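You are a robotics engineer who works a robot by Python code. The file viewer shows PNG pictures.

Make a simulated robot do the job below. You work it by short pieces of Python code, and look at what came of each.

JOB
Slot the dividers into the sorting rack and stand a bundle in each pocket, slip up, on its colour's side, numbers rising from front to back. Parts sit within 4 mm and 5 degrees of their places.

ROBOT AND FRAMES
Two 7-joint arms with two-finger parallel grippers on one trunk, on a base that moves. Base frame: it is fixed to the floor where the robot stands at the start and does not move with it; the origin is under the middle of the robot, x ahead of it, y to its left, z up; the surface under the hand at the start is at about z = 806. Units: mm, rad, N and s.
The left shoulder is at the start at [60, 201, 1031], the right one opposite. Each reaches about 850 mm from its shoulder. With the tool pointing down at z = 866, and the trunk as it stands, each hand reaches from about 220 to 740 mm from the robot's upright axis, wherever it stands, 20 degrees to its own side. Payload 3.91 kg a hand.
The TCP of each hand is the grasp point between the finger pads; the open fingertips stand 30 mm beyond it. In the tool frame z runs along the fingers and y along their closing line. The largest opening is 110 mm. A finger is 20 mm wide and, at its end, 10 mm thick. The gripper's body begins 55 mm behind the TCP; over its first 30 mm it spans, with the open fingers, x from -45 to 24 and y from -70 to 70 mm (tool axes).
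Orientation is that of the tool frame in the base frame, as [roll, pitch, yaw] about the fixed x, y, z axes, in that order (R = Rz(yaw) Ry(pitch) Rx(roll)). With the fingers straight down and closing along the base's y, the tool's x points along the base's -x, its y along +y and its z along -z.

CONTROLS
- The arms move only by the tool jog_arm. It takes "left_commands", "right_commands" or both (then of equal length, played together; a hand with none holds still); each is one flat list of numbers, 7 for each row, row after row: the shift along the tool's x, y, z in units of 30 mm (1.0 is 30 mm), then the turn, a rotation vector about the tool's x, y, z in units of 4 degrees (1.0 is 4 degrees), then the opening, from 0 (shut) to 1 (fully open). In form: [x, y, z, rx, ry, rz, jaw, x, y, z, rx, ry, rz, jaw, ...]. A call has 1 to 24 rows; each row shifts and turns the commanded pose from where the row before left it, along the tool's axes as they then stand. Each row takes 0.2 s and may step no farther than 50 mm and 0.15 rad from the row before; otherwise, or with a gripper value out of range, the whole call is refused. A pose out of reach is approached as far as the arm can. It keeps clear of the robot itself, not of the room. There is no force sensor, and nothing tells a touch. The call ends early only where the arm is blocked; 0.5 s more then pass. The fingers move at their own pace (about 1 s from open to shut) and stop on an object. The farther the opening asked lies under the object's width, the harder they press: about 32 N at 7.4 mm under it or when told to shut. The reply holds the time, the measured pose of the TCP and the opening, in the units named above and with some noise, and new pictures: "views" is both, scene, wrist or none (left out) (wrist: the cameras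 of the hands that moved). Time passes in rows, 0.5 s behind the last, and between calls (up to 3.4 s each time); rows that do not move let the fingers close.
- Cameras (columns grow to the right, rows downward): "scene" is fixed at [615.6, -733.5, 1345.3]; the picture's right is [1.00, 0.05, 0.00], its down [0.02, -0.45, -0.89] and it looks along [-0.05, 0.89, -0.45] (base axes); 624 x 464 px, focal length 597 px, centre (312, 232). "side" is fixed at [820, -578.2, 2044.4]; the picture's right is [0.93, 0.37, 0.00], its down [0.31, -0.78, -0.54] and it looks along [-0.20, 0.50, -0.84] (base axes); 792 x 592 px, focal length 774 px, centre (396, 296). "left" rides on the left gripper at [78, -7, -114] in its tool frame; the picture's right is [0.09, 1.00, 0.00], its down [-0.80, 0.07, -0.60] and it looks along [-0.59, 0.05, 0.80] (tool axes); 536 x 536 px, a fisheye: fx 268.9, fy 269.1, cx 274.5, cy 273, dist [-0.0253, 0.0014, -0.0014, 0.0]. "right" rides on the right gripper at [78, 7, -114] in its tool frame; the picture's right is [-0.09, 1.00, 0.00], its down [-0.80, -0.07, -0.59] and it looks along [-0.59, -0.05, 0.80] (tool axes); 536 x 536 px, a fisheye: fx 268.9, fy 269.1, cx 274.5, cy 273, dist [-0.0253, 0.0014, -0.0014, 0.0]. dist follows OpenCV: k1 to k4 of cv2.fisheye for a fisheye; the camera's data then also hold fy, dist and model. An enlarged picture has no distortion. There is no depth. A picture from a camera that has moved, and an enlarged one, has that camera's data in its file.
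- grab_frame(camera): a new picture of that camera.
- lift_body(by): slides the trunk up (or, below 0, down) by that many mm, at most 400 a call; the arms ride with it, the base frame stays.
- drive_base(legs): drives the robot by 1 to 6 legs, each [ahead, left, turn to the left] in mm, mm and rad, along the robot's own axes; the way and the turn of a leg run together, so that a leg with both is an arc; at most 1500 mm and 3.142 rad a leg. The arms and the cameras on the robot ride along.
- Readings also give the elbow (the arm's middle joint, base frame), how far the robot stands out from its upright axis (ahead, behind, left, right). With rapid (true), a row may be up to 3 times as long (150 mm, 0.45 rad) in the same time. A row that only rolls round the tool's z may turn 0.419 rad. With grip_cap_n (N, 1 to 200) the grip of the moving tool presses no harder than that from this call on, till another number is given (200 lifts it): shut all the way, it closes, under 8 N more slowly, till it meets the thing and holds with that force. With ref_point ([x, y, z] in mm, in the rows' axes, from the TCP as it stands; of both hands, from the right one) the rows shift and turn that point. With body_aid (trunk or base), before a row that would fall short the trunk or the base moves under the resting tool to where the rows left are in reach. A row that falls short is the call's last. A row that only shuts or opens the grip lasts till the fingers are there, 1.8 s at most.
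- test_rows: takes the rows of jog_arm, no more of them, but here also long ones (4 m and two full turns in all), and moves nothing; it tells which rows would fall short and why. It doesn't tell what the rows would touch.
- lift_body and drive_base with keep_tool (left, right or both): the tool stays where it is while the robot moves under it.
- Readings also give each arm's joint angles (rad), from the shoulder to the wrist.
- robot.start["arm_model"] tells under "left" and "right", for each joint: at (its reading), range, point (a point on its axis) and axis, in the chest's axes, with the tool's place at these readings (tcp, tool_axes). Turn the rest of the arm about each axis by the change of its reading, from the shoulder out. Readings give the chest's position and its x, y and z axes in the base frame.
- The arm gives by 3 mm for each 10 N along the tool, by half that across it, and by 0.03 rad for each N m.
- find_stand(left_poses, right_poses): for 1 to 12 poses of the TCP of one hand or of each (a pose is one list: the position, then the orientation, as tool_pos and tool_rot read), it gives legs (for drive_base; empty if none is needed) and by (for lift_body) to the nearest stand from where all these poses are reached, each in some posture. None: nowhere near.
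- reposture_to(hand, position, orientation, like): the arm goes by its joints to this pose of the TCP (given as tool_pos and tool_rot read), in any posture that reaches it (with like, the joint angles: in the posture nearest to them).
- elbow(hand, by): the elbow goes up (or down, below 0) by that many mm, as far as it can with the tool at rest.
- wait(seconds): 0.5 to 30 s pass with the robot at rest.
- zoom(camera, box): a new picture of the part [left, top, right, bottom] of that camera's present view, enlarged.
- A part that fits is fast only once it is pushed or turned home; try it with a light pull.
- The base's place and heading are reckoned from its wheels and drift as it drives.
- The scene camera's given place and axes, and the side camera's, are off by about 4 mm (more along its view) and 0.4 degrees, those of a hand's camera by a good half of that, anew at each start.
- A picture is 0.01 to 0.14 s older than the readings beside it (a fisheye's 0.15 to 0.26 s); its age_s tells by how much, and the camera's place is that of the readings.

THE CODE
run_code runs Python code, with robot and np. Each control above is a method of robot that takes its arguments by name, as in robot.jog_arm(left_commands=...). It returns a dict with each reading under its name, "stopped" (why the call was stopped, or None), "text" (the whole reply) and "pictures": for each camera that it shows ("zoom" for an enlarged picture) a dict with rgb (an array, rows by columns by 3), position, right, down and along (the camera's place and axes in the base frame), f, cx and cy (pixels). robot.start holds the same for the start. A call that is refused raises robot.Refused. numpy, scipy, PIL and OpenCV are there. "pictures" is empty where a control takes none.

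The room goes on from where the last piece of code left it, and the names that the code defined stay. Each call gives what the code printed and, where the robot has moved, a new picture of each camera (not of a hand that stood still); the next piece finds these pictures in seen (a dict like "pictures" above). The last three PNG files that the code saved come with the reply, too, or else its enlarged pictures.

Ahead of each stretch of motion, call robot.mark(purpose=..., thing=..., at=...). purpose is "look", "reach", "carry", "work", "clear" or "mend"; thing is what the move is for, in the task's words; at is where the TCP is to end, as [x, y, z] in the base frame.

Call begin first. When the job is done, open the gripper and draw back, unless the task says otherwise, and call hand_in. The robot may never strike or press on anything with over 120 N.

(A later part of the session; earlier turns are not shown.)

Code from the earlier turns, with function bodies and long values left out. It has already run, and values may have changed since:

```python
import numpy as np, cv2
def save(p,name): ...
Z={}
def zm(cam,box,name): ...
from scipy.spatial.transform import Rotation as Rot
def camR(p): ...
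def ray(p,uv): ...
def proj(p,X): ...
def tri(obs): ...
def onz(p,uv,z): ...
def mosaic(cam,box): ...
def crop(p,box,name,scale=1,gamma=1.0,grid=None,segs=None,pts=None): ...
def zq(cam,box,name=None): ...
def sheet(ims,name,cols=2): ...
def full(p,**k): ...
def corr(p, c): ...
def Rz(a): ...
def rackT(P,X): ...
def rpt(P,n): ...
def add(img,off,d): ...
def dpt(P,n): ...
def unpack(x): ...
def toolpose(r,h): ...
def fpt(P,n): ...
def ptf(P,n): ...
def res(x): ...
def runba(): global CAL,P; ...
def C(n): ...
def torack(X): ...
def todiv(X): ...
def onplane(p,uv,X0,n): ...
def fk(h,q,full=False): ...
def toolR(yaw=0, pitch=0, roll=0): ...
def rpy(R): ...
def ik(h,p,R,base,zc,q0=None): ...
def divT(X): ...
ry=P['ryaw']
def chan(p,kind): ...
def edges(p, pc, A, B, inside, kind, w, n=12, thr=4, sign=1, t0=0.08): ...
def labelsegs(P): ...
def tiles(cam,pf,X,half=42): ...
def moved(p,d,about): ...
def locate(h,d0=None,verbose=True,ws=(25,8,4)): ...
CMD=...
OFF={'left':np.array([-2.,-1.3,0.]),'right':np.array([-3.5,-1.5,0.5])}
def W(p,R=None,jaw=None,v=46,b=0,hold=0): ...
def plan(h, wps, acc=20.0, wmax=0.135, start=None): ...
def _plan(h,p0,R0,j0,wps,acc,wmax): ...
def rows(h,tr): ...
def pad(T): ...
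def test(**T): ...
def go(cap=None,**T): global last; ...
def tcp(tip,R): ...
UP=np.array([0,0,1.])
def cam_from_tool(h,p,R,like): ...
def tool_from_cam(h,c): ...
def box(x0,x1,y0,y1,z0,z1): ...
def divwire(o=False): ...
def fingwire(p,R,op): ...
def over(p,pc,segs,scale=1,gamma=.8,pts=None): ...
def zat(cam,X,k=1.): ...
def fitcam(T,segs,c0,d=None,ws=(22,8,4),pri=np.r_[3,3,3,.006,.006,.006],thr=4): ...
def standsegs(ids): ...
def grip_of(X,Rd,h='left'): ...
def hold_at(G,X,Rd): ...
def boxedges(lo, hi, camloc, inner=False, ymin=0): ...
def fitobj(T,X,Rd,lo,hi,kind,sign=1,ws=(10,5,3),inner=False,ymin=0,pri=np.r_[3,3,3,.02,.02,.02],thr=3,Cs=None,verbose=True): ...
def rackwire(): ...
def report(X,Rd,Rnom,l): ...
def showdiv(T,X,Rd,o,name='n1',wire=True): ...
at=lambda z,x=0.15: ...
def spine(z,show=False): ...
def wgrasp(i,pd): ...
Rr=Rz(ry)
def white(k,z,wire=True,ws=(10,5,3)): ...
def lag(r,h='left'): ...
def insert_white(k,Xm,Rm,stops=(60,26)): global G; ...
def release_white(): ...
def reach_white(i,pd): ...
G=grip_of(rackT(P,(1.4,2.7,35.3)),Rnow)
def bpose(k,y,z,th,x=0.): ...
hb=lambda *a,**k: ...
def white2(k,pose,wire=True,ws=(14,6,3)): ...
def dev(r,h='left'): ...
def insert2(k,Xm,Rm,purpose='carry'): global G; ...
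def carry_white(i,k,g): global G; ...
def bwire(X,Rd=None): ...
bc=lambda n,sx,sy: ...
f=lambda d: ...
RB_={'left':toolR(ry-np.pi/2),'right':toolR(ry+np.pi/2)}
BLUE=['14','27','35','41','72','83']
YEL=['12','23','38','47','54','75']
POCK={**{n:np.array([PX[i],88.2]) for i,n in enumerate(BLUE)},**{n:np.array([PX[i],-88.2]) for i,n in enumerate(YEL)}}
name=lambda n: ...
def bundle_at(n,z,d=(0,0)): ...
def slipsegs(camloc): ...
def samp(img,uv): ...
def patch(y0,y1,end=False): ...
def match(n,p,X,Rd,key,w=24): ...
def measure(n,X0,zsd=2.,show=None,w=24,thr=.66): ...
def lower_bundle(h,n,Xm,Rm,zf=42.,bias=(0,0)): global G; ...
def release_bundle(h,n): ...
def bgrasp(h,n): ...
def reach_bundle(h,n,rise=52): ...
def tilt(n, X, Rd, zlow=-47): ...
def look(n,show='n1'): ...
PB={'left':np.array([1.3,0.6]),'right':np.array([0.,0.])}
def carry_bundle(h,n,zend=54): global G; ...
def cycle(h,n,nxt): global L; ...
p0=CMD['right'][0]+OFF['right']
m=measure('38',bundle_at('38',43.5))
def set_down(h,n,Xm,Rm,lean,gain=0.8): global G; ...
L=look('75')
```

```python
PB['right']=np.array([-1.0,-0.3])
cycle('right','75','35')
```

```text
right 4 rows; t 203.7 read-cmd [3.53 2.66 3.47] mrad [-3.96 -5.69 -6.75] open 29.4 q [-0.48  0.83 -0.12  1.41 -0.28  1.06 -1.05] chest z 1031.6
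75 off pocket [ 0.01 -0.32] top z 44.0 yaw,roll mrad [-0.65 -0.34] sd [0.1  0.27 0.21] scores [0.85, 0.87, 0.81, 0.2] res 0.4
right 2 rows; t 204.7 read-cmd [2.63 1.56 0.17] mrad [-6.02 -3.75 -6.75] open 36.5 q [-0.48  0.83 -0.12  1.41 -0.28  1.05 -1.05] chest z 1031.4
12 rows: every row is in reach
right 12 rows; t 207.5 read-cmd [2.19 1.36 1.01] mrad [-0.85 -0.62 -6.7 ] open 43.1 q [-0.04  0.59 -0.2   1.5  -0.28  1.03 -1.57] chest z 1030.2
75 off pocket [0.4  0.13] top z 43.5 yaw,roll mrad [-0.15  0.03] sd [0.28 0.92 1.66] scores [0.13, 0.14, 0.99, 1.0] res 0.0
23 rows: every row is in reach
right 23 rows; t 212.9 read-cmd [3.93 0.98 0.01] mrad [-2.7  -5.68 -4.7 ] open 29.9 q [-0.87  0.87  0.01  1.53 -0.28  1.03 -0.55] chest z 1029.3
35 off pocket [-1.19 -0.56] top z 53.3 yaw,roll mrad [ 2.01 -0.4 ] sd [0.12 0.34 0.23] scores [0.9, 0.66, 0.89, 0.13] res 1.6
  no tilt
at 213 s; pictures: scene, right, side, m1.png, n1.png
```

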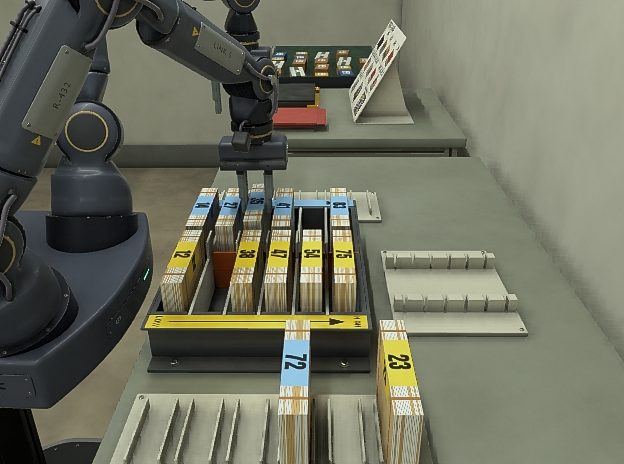

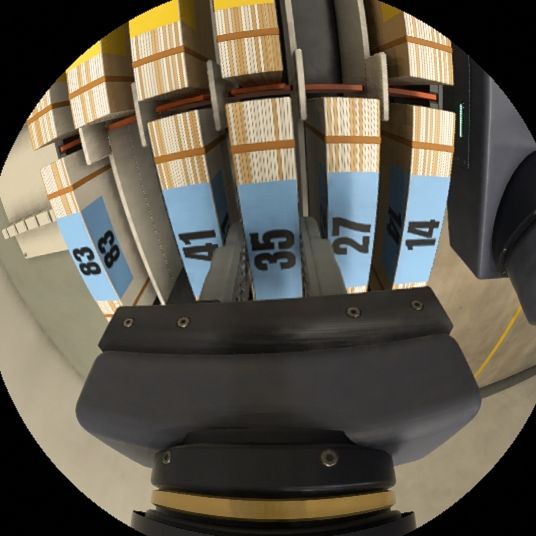

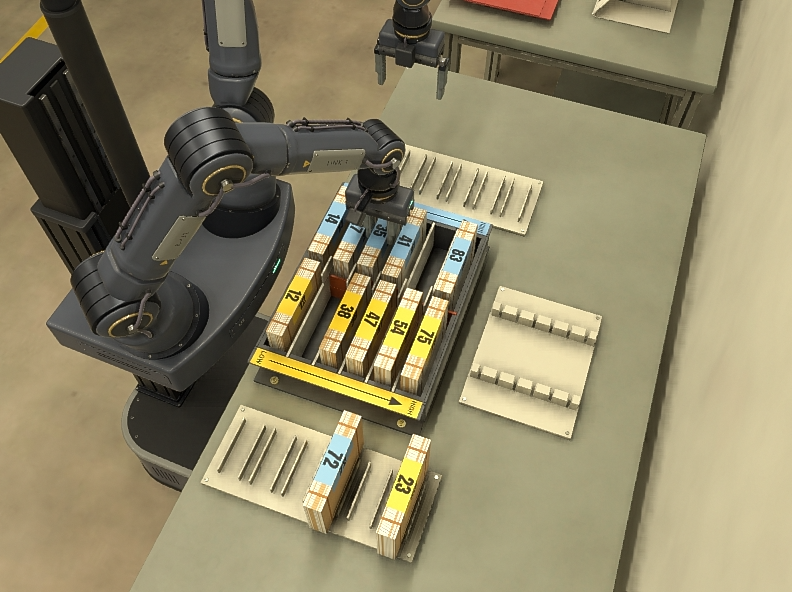

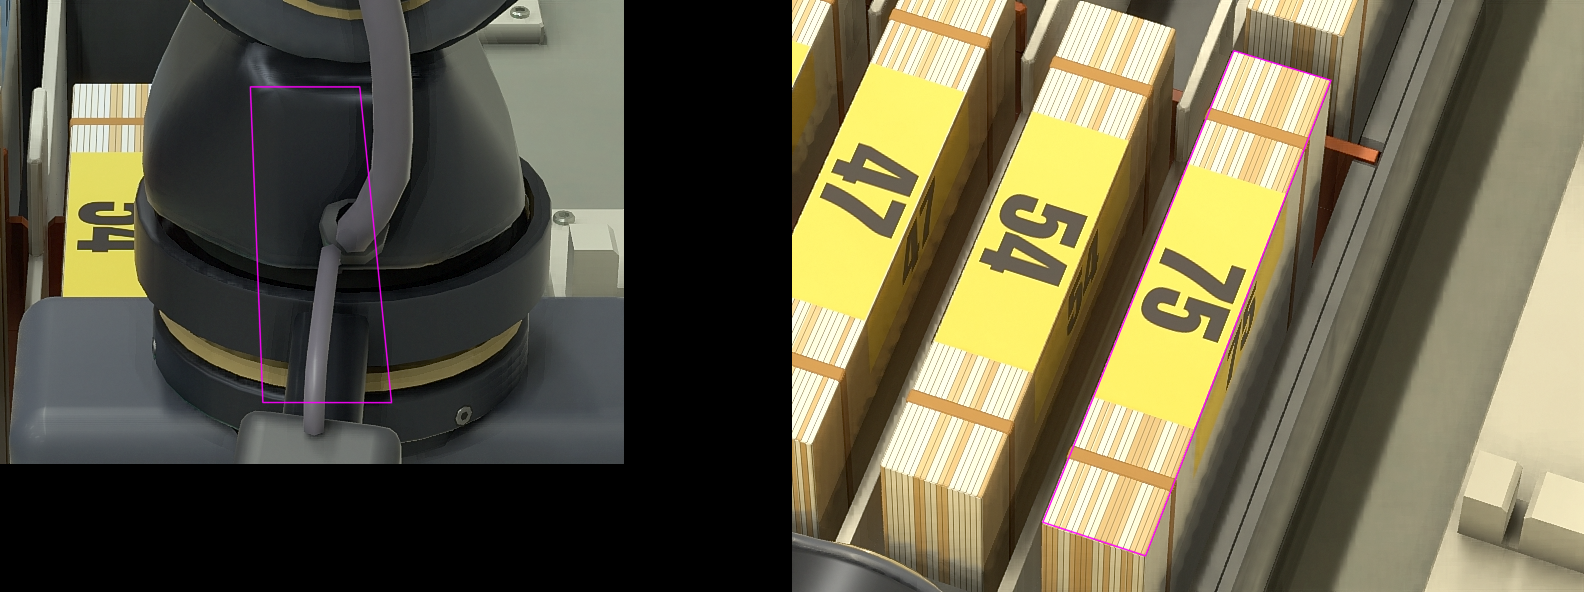

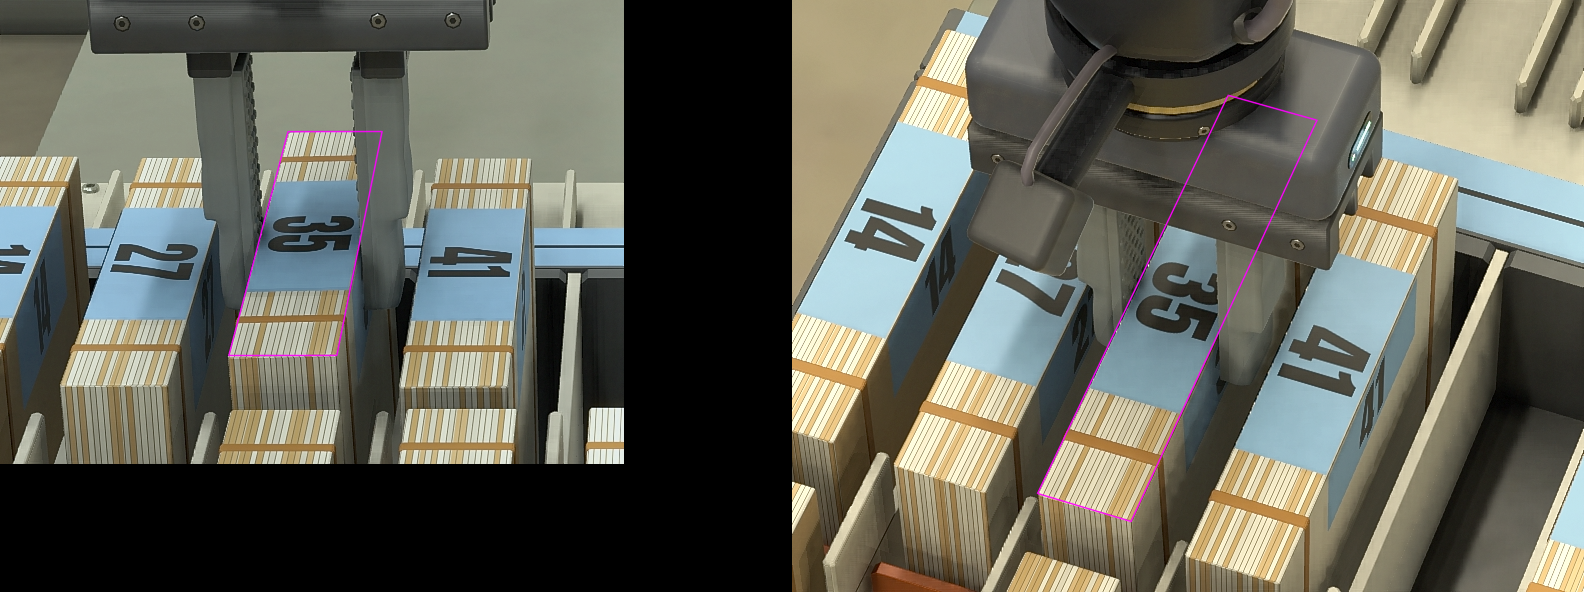

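```python
def release_bundle(h,n):
    p0=CMD[h][0]+OFF[h]
    robot.mark(purpose='clear',thing=name(n),at=p0.tolist())
    return go(**{h:plan(h,[W(p0,hold=[36,36])])})
def reach_bundle(h,n,rise=54):
    g=bgrasp(h,n); p0=CMD[h][0]+OFF[h]
    wp=[W(p0+rise*UP,b=24,v=30),W(g+52*UP,RB_[h],44,b=24),W(g,v=20)]
    tl=plan(h,wp); test(**{h:tl})
    robot.mark(purpose='reach',thing=name(n),at=g.tolist())
    r=go(**{h:tl}); assert not r['stopped'] and abs(dev(r,h)[2])<3.5 and np.abs(dev(r,h)[:2]).max()<5.5
    return r
m=set_down('right','35',L[0],L[1],0.,gain=0.4)
assert np.abs(torack(m[0])[:2]-POCK['35']).max()<2.2 and torack(m[0])[2]<45
release_bundle('right','35')
PB['right']=np.array([0.,0.])
reach_bundle('right','72')
carry_bundle('right','72'); L=look('72')
for n in('35','41','27'): measure(n,bundle_at(n,43.5))
```

```text
right 4 rows; t 214.1 read-cmd [3.76 0.45 3.49] mrad [-3.14 -4.69 -2.69] open 29.9 q [-0.87  0.88  0.    1.53 -0.28  1.01 -0.55] chest z 1029.5
35 off pocket [-0.57  0.86] top z 44.2 yaw,roll mrad [0.31 0.58] sd [0.12 0.34 0.23] scores [0.92, 0.66, 0.91, 0.09] res 0.8
right 2 rows; t 215.1 read-cmd [ 3.96  2.45 -1.11] mrad [-3.1  -5.69 -0.69] open 35.5 q [-0.87  0.89  0.    1.54 -0.28  1.   -0.55] chest z 1029.3
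16 rows: every row is in reach
right 16 rows; t 218.7 read-cmd [ 3.64  1.07 -0.04] mrad [-1.79 -2.65 -3.7 ] open 43.3 q [-0.05  0.45 -0.2   1.73 -0.32  0.94 -1.54] chest z 1031.1
22 rows: every row is in reach
right 22 rows; t 224.3 read-cmd [ 4.19  2.83 -0.79] mrad [-2.88  0.32 -4.71] open 29.5 q [-0.73  1.03  0.01  1.18 -0.29  1.18 -0.72] chest z 1031.2
72 off pocket [0.14 1.4 ] top z 51.3 yaw,roll mrad [ 0.34 -1.12] sd [0.11 0.33 0.23] scores [0.91, 0.94, 0.91, 0.1] res 0.8
  no tilt
35 off pocket [1.31 0.93] top z 44.0 yaw,roll mrad [-0.91  0.34] sd [0.1  0.26 0.22] scores [0.92, 0.98, 0.93, 0.7] res 0.8
41 off pocket [-2.7   0.04] top z 43.4 yaw,roll mrad [-1.33 -1.31] sd [0.12 0.34 0.23] scores [0.93, 0.98, 0.98, 0.16] res 0.8
27 off pocket [0.12 0.64] top z 43.7 yaw,roll mrad [-0.15  0.1 ] sd [0.11 0.27 0.22] scores [0.99, 0.99, 0.99, 0.99] res 0.2
at 224 s; pictures: scene, right, side, n1.png
```

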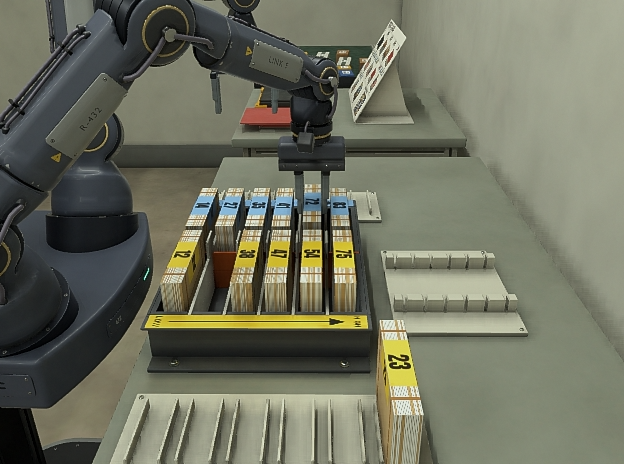

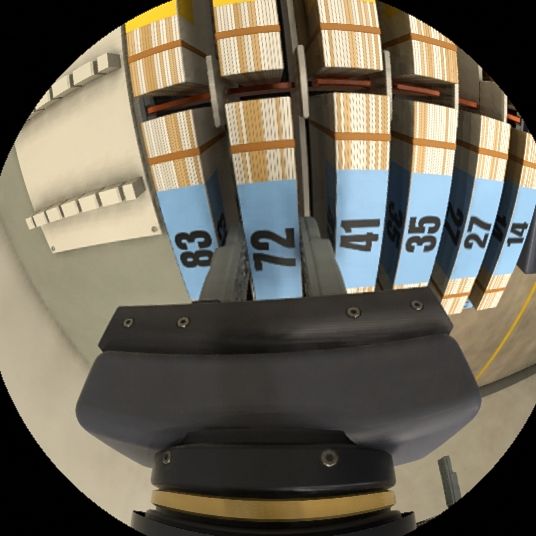

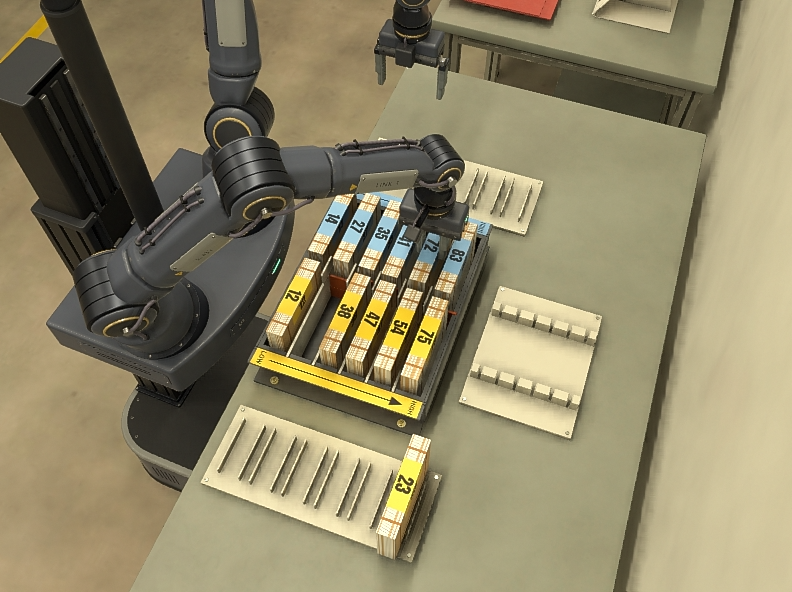

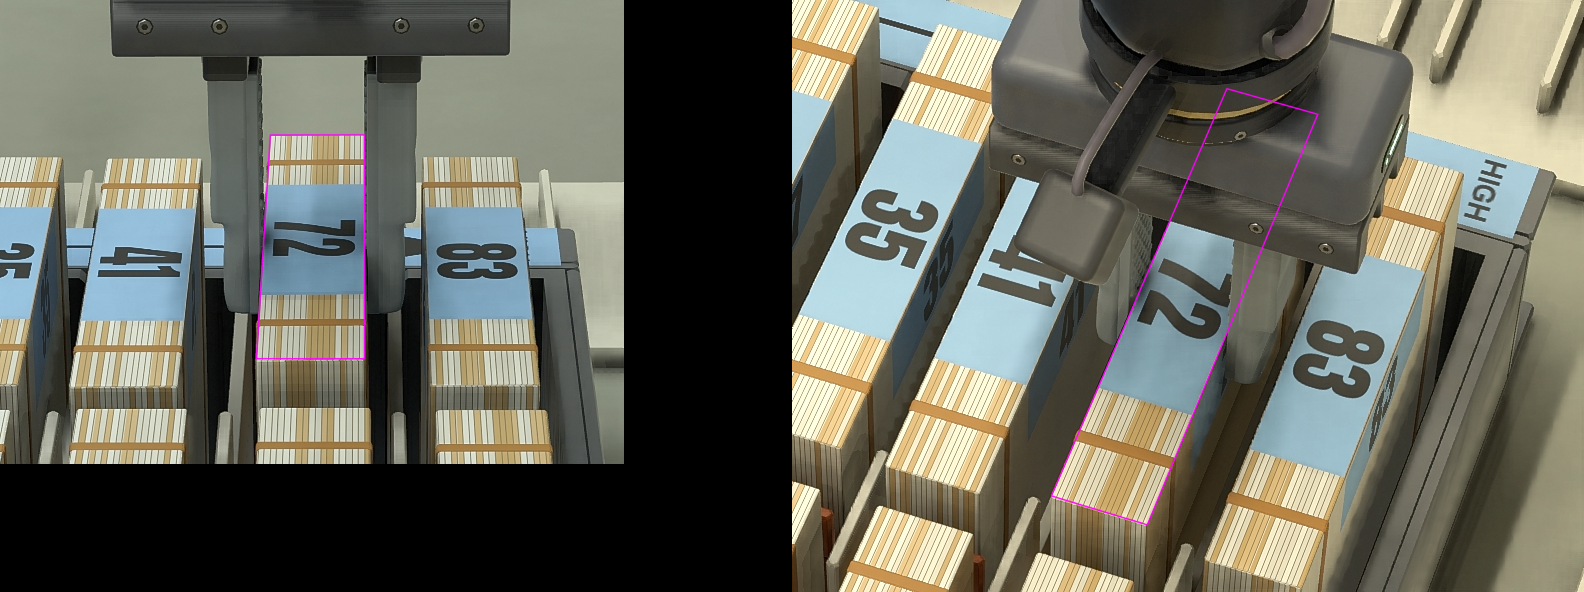

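```python
m=set_down('right','72',L[0]+Rr@[0,1.0,0],L[1],0.,gain=0.9)
assert np.abs(torack(m[0])[:2]-POCK['72']).max()<2.2 and torack(m[0])[2]<45
release_bundle('right','72')
PB['right']=np.array([-0.5,0.])
reach_bundle('right','23')
carry_bundle('right','23'); L=look('23')
for n in('72','83'): measure(n,bundle_at(n,43.5))
```

```text
right 4 rows; t 225.2 read-cmd [4.14 1.7  1.71] mrad [-2.97 -0.68 -4.36] open 29.5 q [-0.73  1.04  0.01  1.2  -0.29  1.16 -0.72] chest z 1031.3
72 off pocket [ 0.98 -0.92] top z 44.1 yaw,roll mrad [ 0.82 -0.47] sd [0.11 0.33 0.23] scores [0.84, 0.94, 0.91, 0.09] res 0.7
right 2 rows; t 226.0 read-cmd [5.04 2.7  0.51] mrad [-4.    0.29 -4.36] open 36.4 q [-0.73  1.04  0.01  1.2  -0.29  1.16 -0.72] chest z 1031.2
16 rows: every row is in reach
right 16 rows; t 229.7 read-cmd [3.41 0.7  2.55] mrad [-0.79 -2.62 -1.7 ] open 43.5 q [ 0.03  0.74 -0.08  1.23 -0.32  1.15 -1.57] chest z 1031.0
21 rows: every row is in reach
right 21 rows; t 234.9 read-cmd [3.58 4.63 0.31] mrad [-3.85 -0.72 -2.7 ] open 29.6 q [-0.59  0.45  0.06  2.08 -0.41  0.87 -0.65] chest z 1031.9
23 off pocket [-0.23  2.89] top z 52.6 yaw,roll mrad [-0.08  0.45] sd [0.6  0.28 0.36] scores [0.78, 0.47, 0.78, 0.09] res 1.1
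  lean mrad -7.3 n 7 res 0.01
72 off pocket [ 1.96 -0.73] top z 43.9 yaw,roll mrad [-0.09 -0.69] sd [0.09 0.26 0.21] scores [0.89, 0.98, 0.93, 0.99] res 0.8
83 off pocket [-0.88  0.63] top z 43.9 yaw,roll mrad [ 0.09 -0.7 ] sd [0.09 0.25 0.21] scores [0.96, 0.99, 0.96, 1.0] res 0.3
at 235 s; pictures: scene, right, side, n1.png
```

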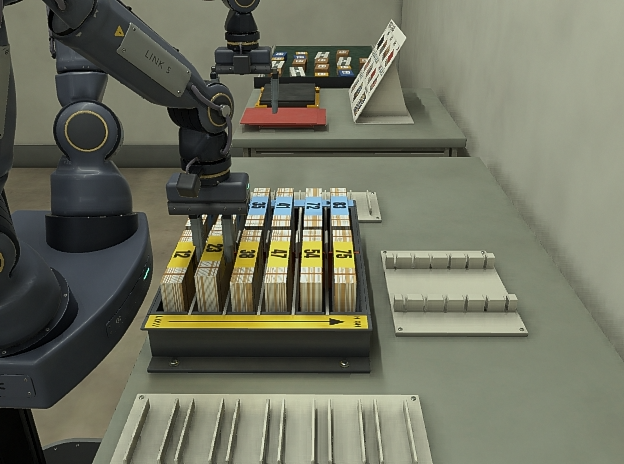

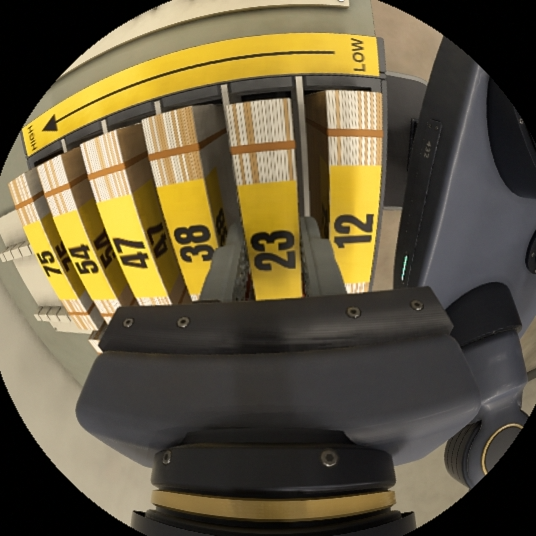

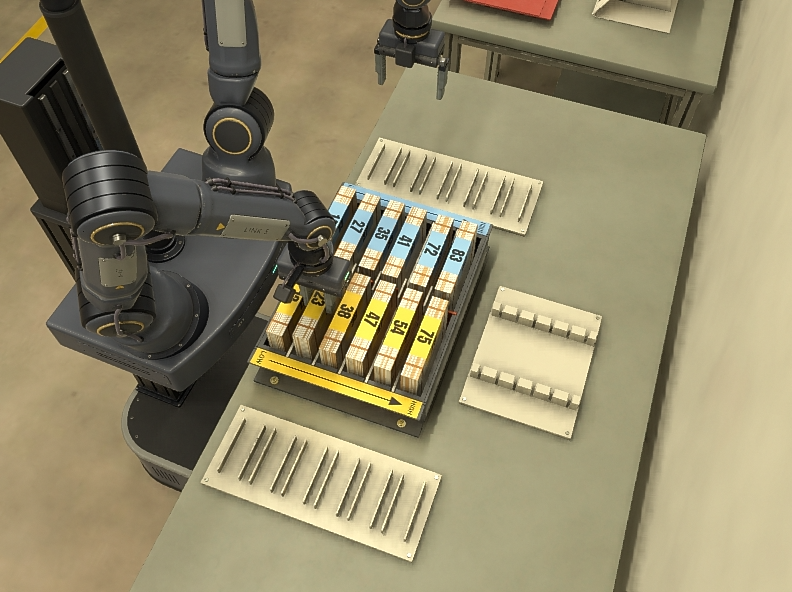

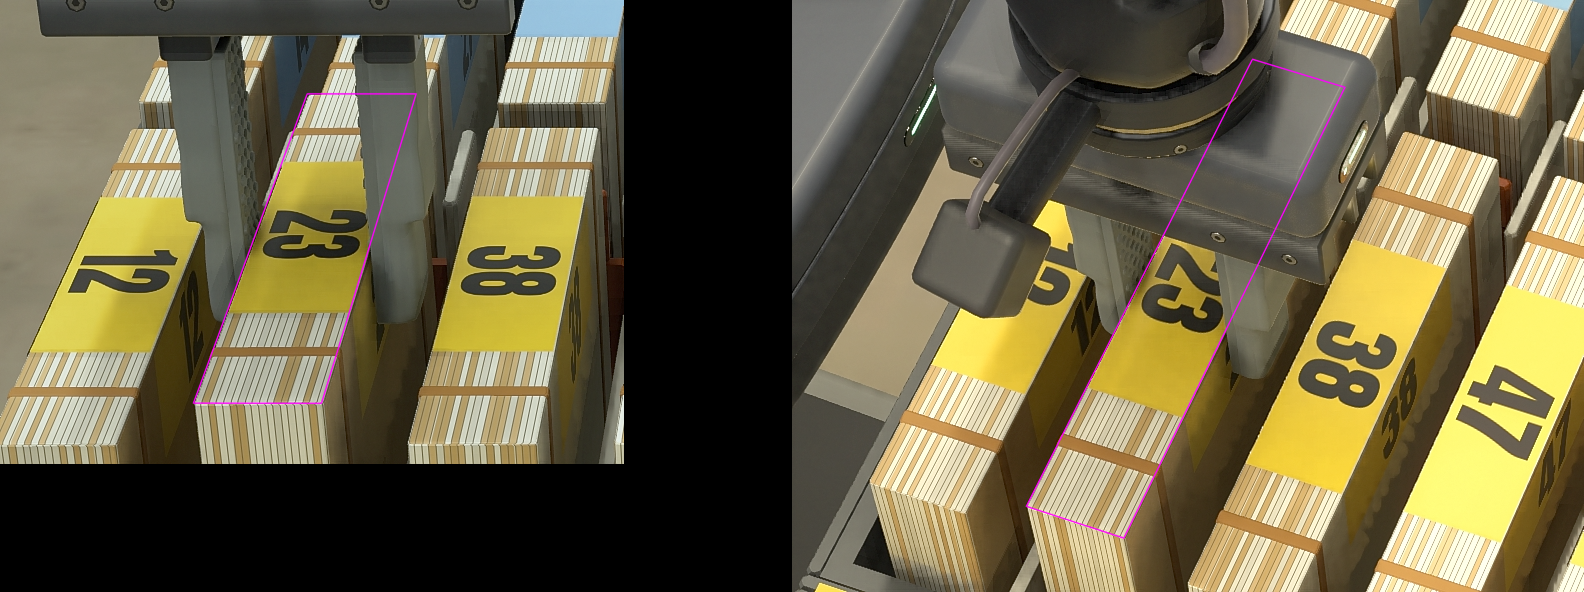

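```python
cycle('right','23',None)
p0=CMD['right'][0]+OFF['right']; parkR=np.array([385,-240,1060.])
tl=plan('right',[W(p0+60*UP,b=26,v=30),W(parkR,jaw=110)]); test(right=tl)
robot.mark(purpose='clear',thing=name('23'),at=parkR.tolist())
r=go(right=tl)
for n in BLUE+YEL: measure(n,bundle_at(n,43.6))
Z['E1']=mosaic('scene',[140,175,390,345]); Z['E2']=mosaic('side',[240,170,500,430])
crop('E1',[860,1080,2260,2020],'p1',gamma=.8); crop('E2',[1480,1040,3000,2560],'p2',gamma=.8,scale=.8)
```

```text
right 4 rows; t 235.9 read-cmd [3.34 2.93 3.84] mrad [-2.17 -7.93 -1.78] open 29.6 q [-0.58  0.46  0.05  2.1  -0.42  0.84 -0.65] chest z 1032.2
23 off pocket [-0.94  0.31] top z 43.8 yaw,roll mrad [-0.35 -0.07] sd [0.6  0.29 0.36] scores [0.77, 0.47, 0.76, 0.14] res 1.0
right 2 rows; t 236.8 read-cmd [3.34 2.63 0.34] mrad [-3.34 -2.78 -1.79] open 36.5 q [-0.58  0.47  0.05  2.1  -0.42  0.83 -0.65] chest z 1031.9
11 rows: every row is in reach
right 11 rows; t 239.9 read-cmd [1.7 3.1 0.8] mrad [-5.33 -2.84 -0.78] open 107.7 q [-0.28 -0.28 -0.28  2.07 -0.44  1.37 -1.5 ] chest z 1030.6
14 off pocket [-1.    2.06] top z 43.8 yaw,roll mrad [ 1.55 -0.63] sd [0.12 0.27 0.22] scores [0.88, 0.97, 0.89, 0.98] res 0.6
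27 off pocket [0.17 0.54] top z 43.9 yaw,roll mrad [ 0.3  -1.41] sd [0.11 0.27 0.22] scores [0.96, 0.99, 0.97, 1.0] res 0.3
35 off pocket [1.31 0.98] top z 44.0 yaw,roll mrad [-0.61 -0.33] sd [0.1  0.26 0.22] scores [0.9, 0.98, 0.92, 0.99] res 0.6
41 off pocket [-2.77 -0.02] top z 43.5 yaw,roll mrad [ 0.03 -1.1 ] sd [0.1  0.26 0.22] scores [0.91, 0.98, 0.96, 0.99] res 0.8
72 off pocket [ 1.95 -0.77] top z 43.9 yaw,roll mrad [-0.35 -1.1 ] sd [0.09 0.26 0.21] scores [0.88, 0.98, 0.93, 0.99] res 0.7
83 off pocket [-0.88  0.72] top z 43.8 yaw,roll mrad [ 0.01 -0.93] sd [0.09 0.25 0.21] scores [0.96, 0.99, 0.96, 1.0] res 0.5
12 off pocket [ 0.43 -0.76] top z 43.4 yaw,roll mrad [ 0.66 -0.56] sd [0.17 0.27 0.36] scores [0.6, 0.98, 0.99, 1.0] res 0.1
23 off pocket [-0.23  0.35] top z 43.8 yaw,roll mrad [ 0.07 -0.02] sd [0.1  0.22 0.2 ] scores [0.98, 0.99, 0.99, 0.99] res 0.9
38 off pocket [0.91 0.02] top z 43.8 yaw,roll mrad [ 0.76 -0.67] sd [0.09 0.21 0.2 ] scores [0.98, 0.98, 0.98, 0.97] res 0.3
47 off pocket [0.22 0.57] top z 43.4 yaw,roll mrad [-0.28  0.88] sd [0.09 0.21 0.2 ] scores [0.95, 0.98, 0.96, 0.99] res 0.8
54 off pocket [1.37 0.69] top z 44.0 yaw,roll mrad [ 0.18 -0.11] sd [0.08 0.21 0.2 ] scores [0.98, 0.98, 0.99, 1.0] res 0.6
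75 off pocket [ 0.41 -0.06] top z 43.9 yaw,roll mrad [-0.28 -0.38] sd [0.08 0.21 0.19] scores [0.99, 0.99, 0.99, 1.0] res 0.3
at 240 s; pictures: scene, right, side, p1.png, p2.png
```

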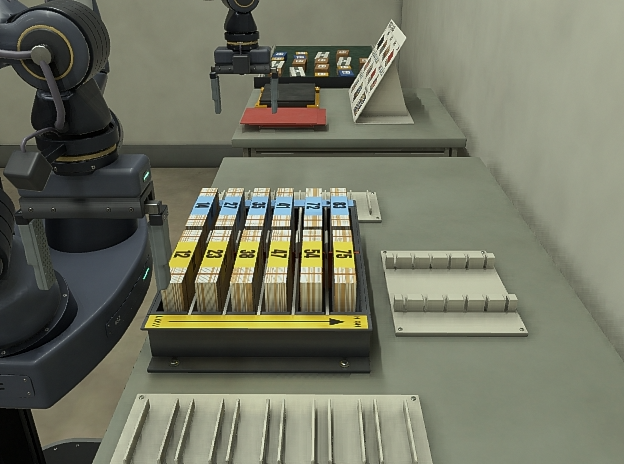

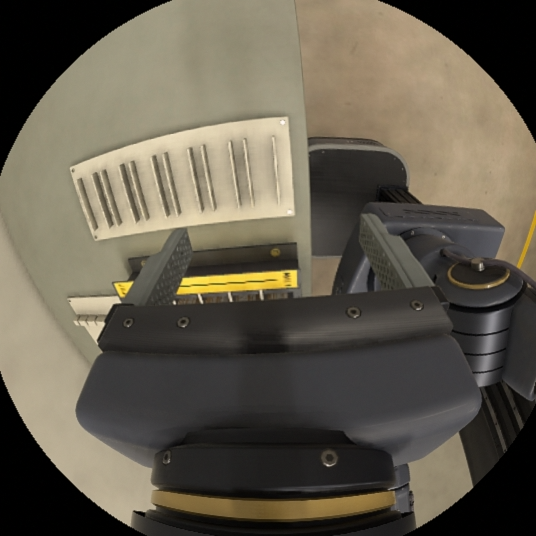

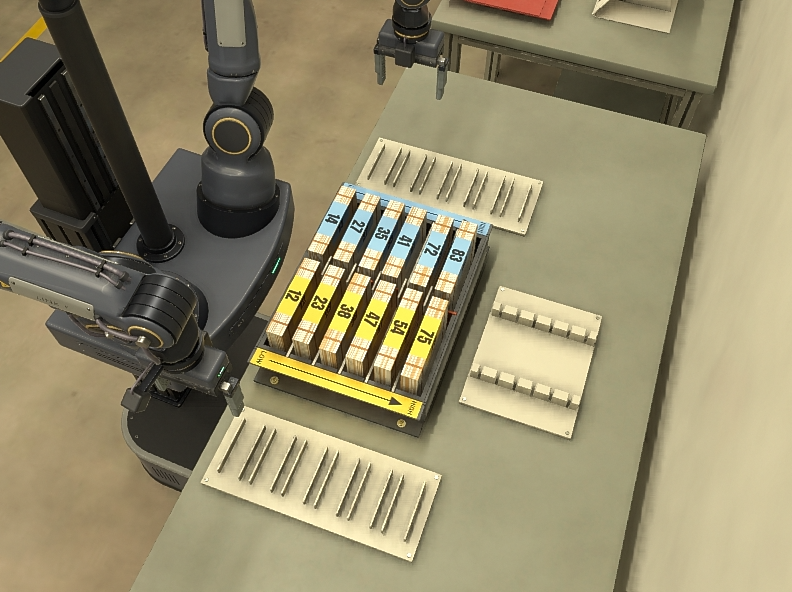

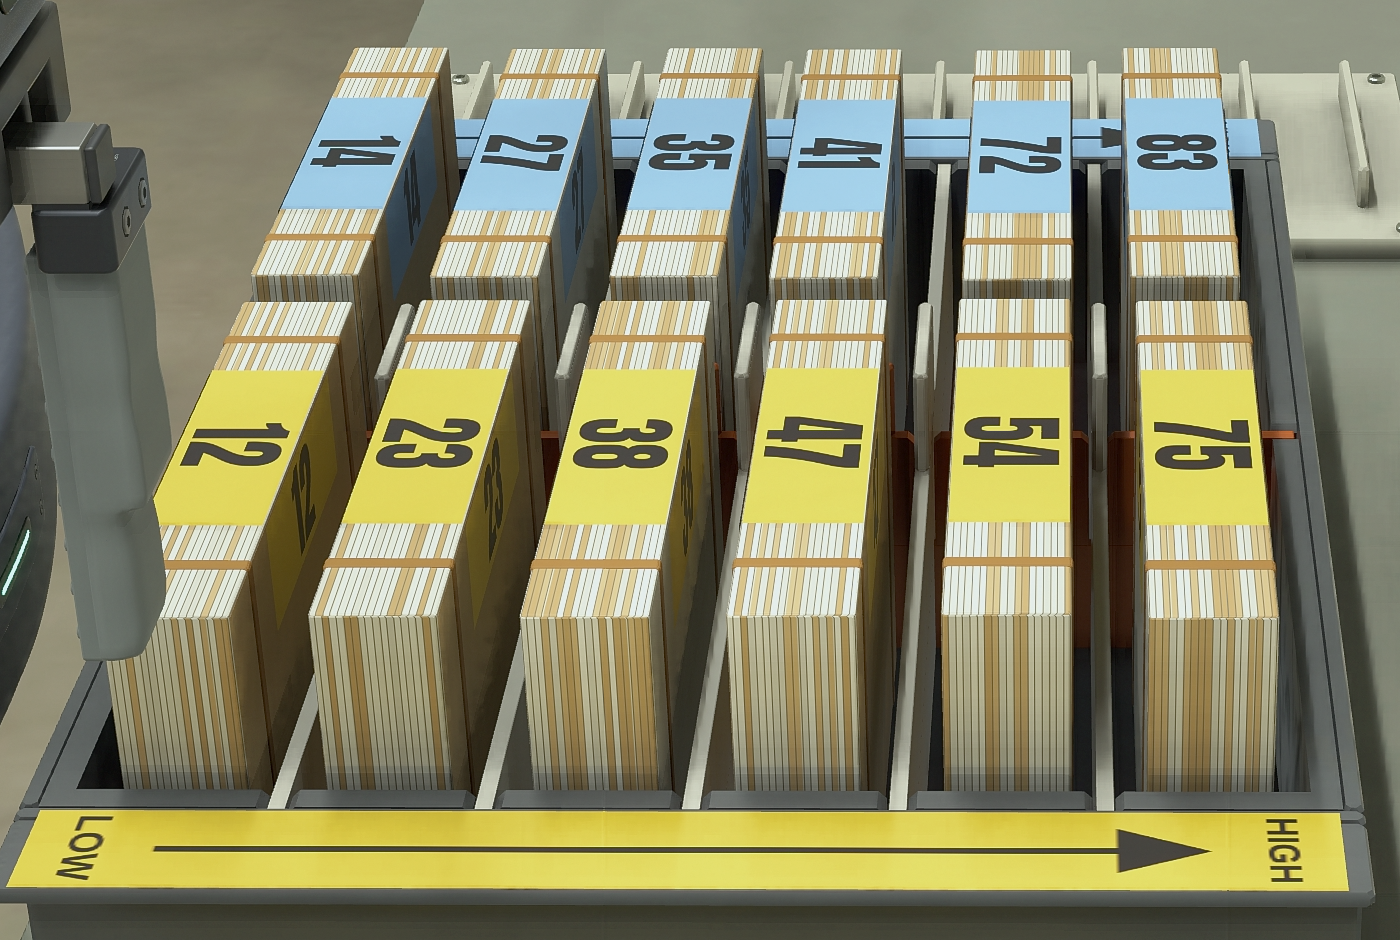

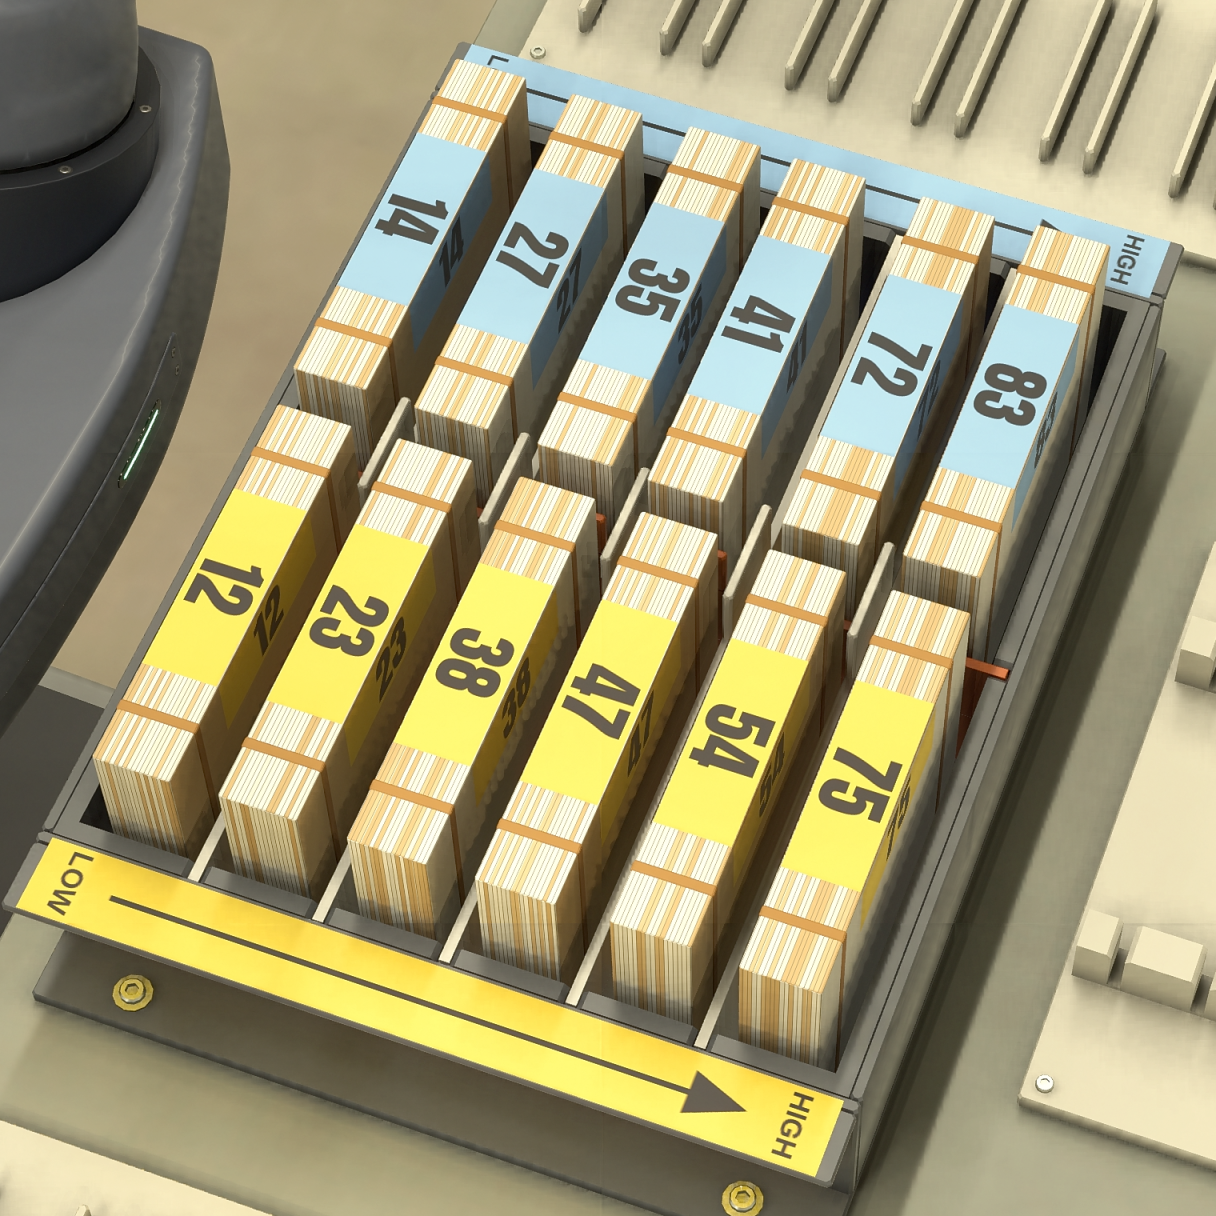

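Request:
hand_in()

```text
Handed in.
```

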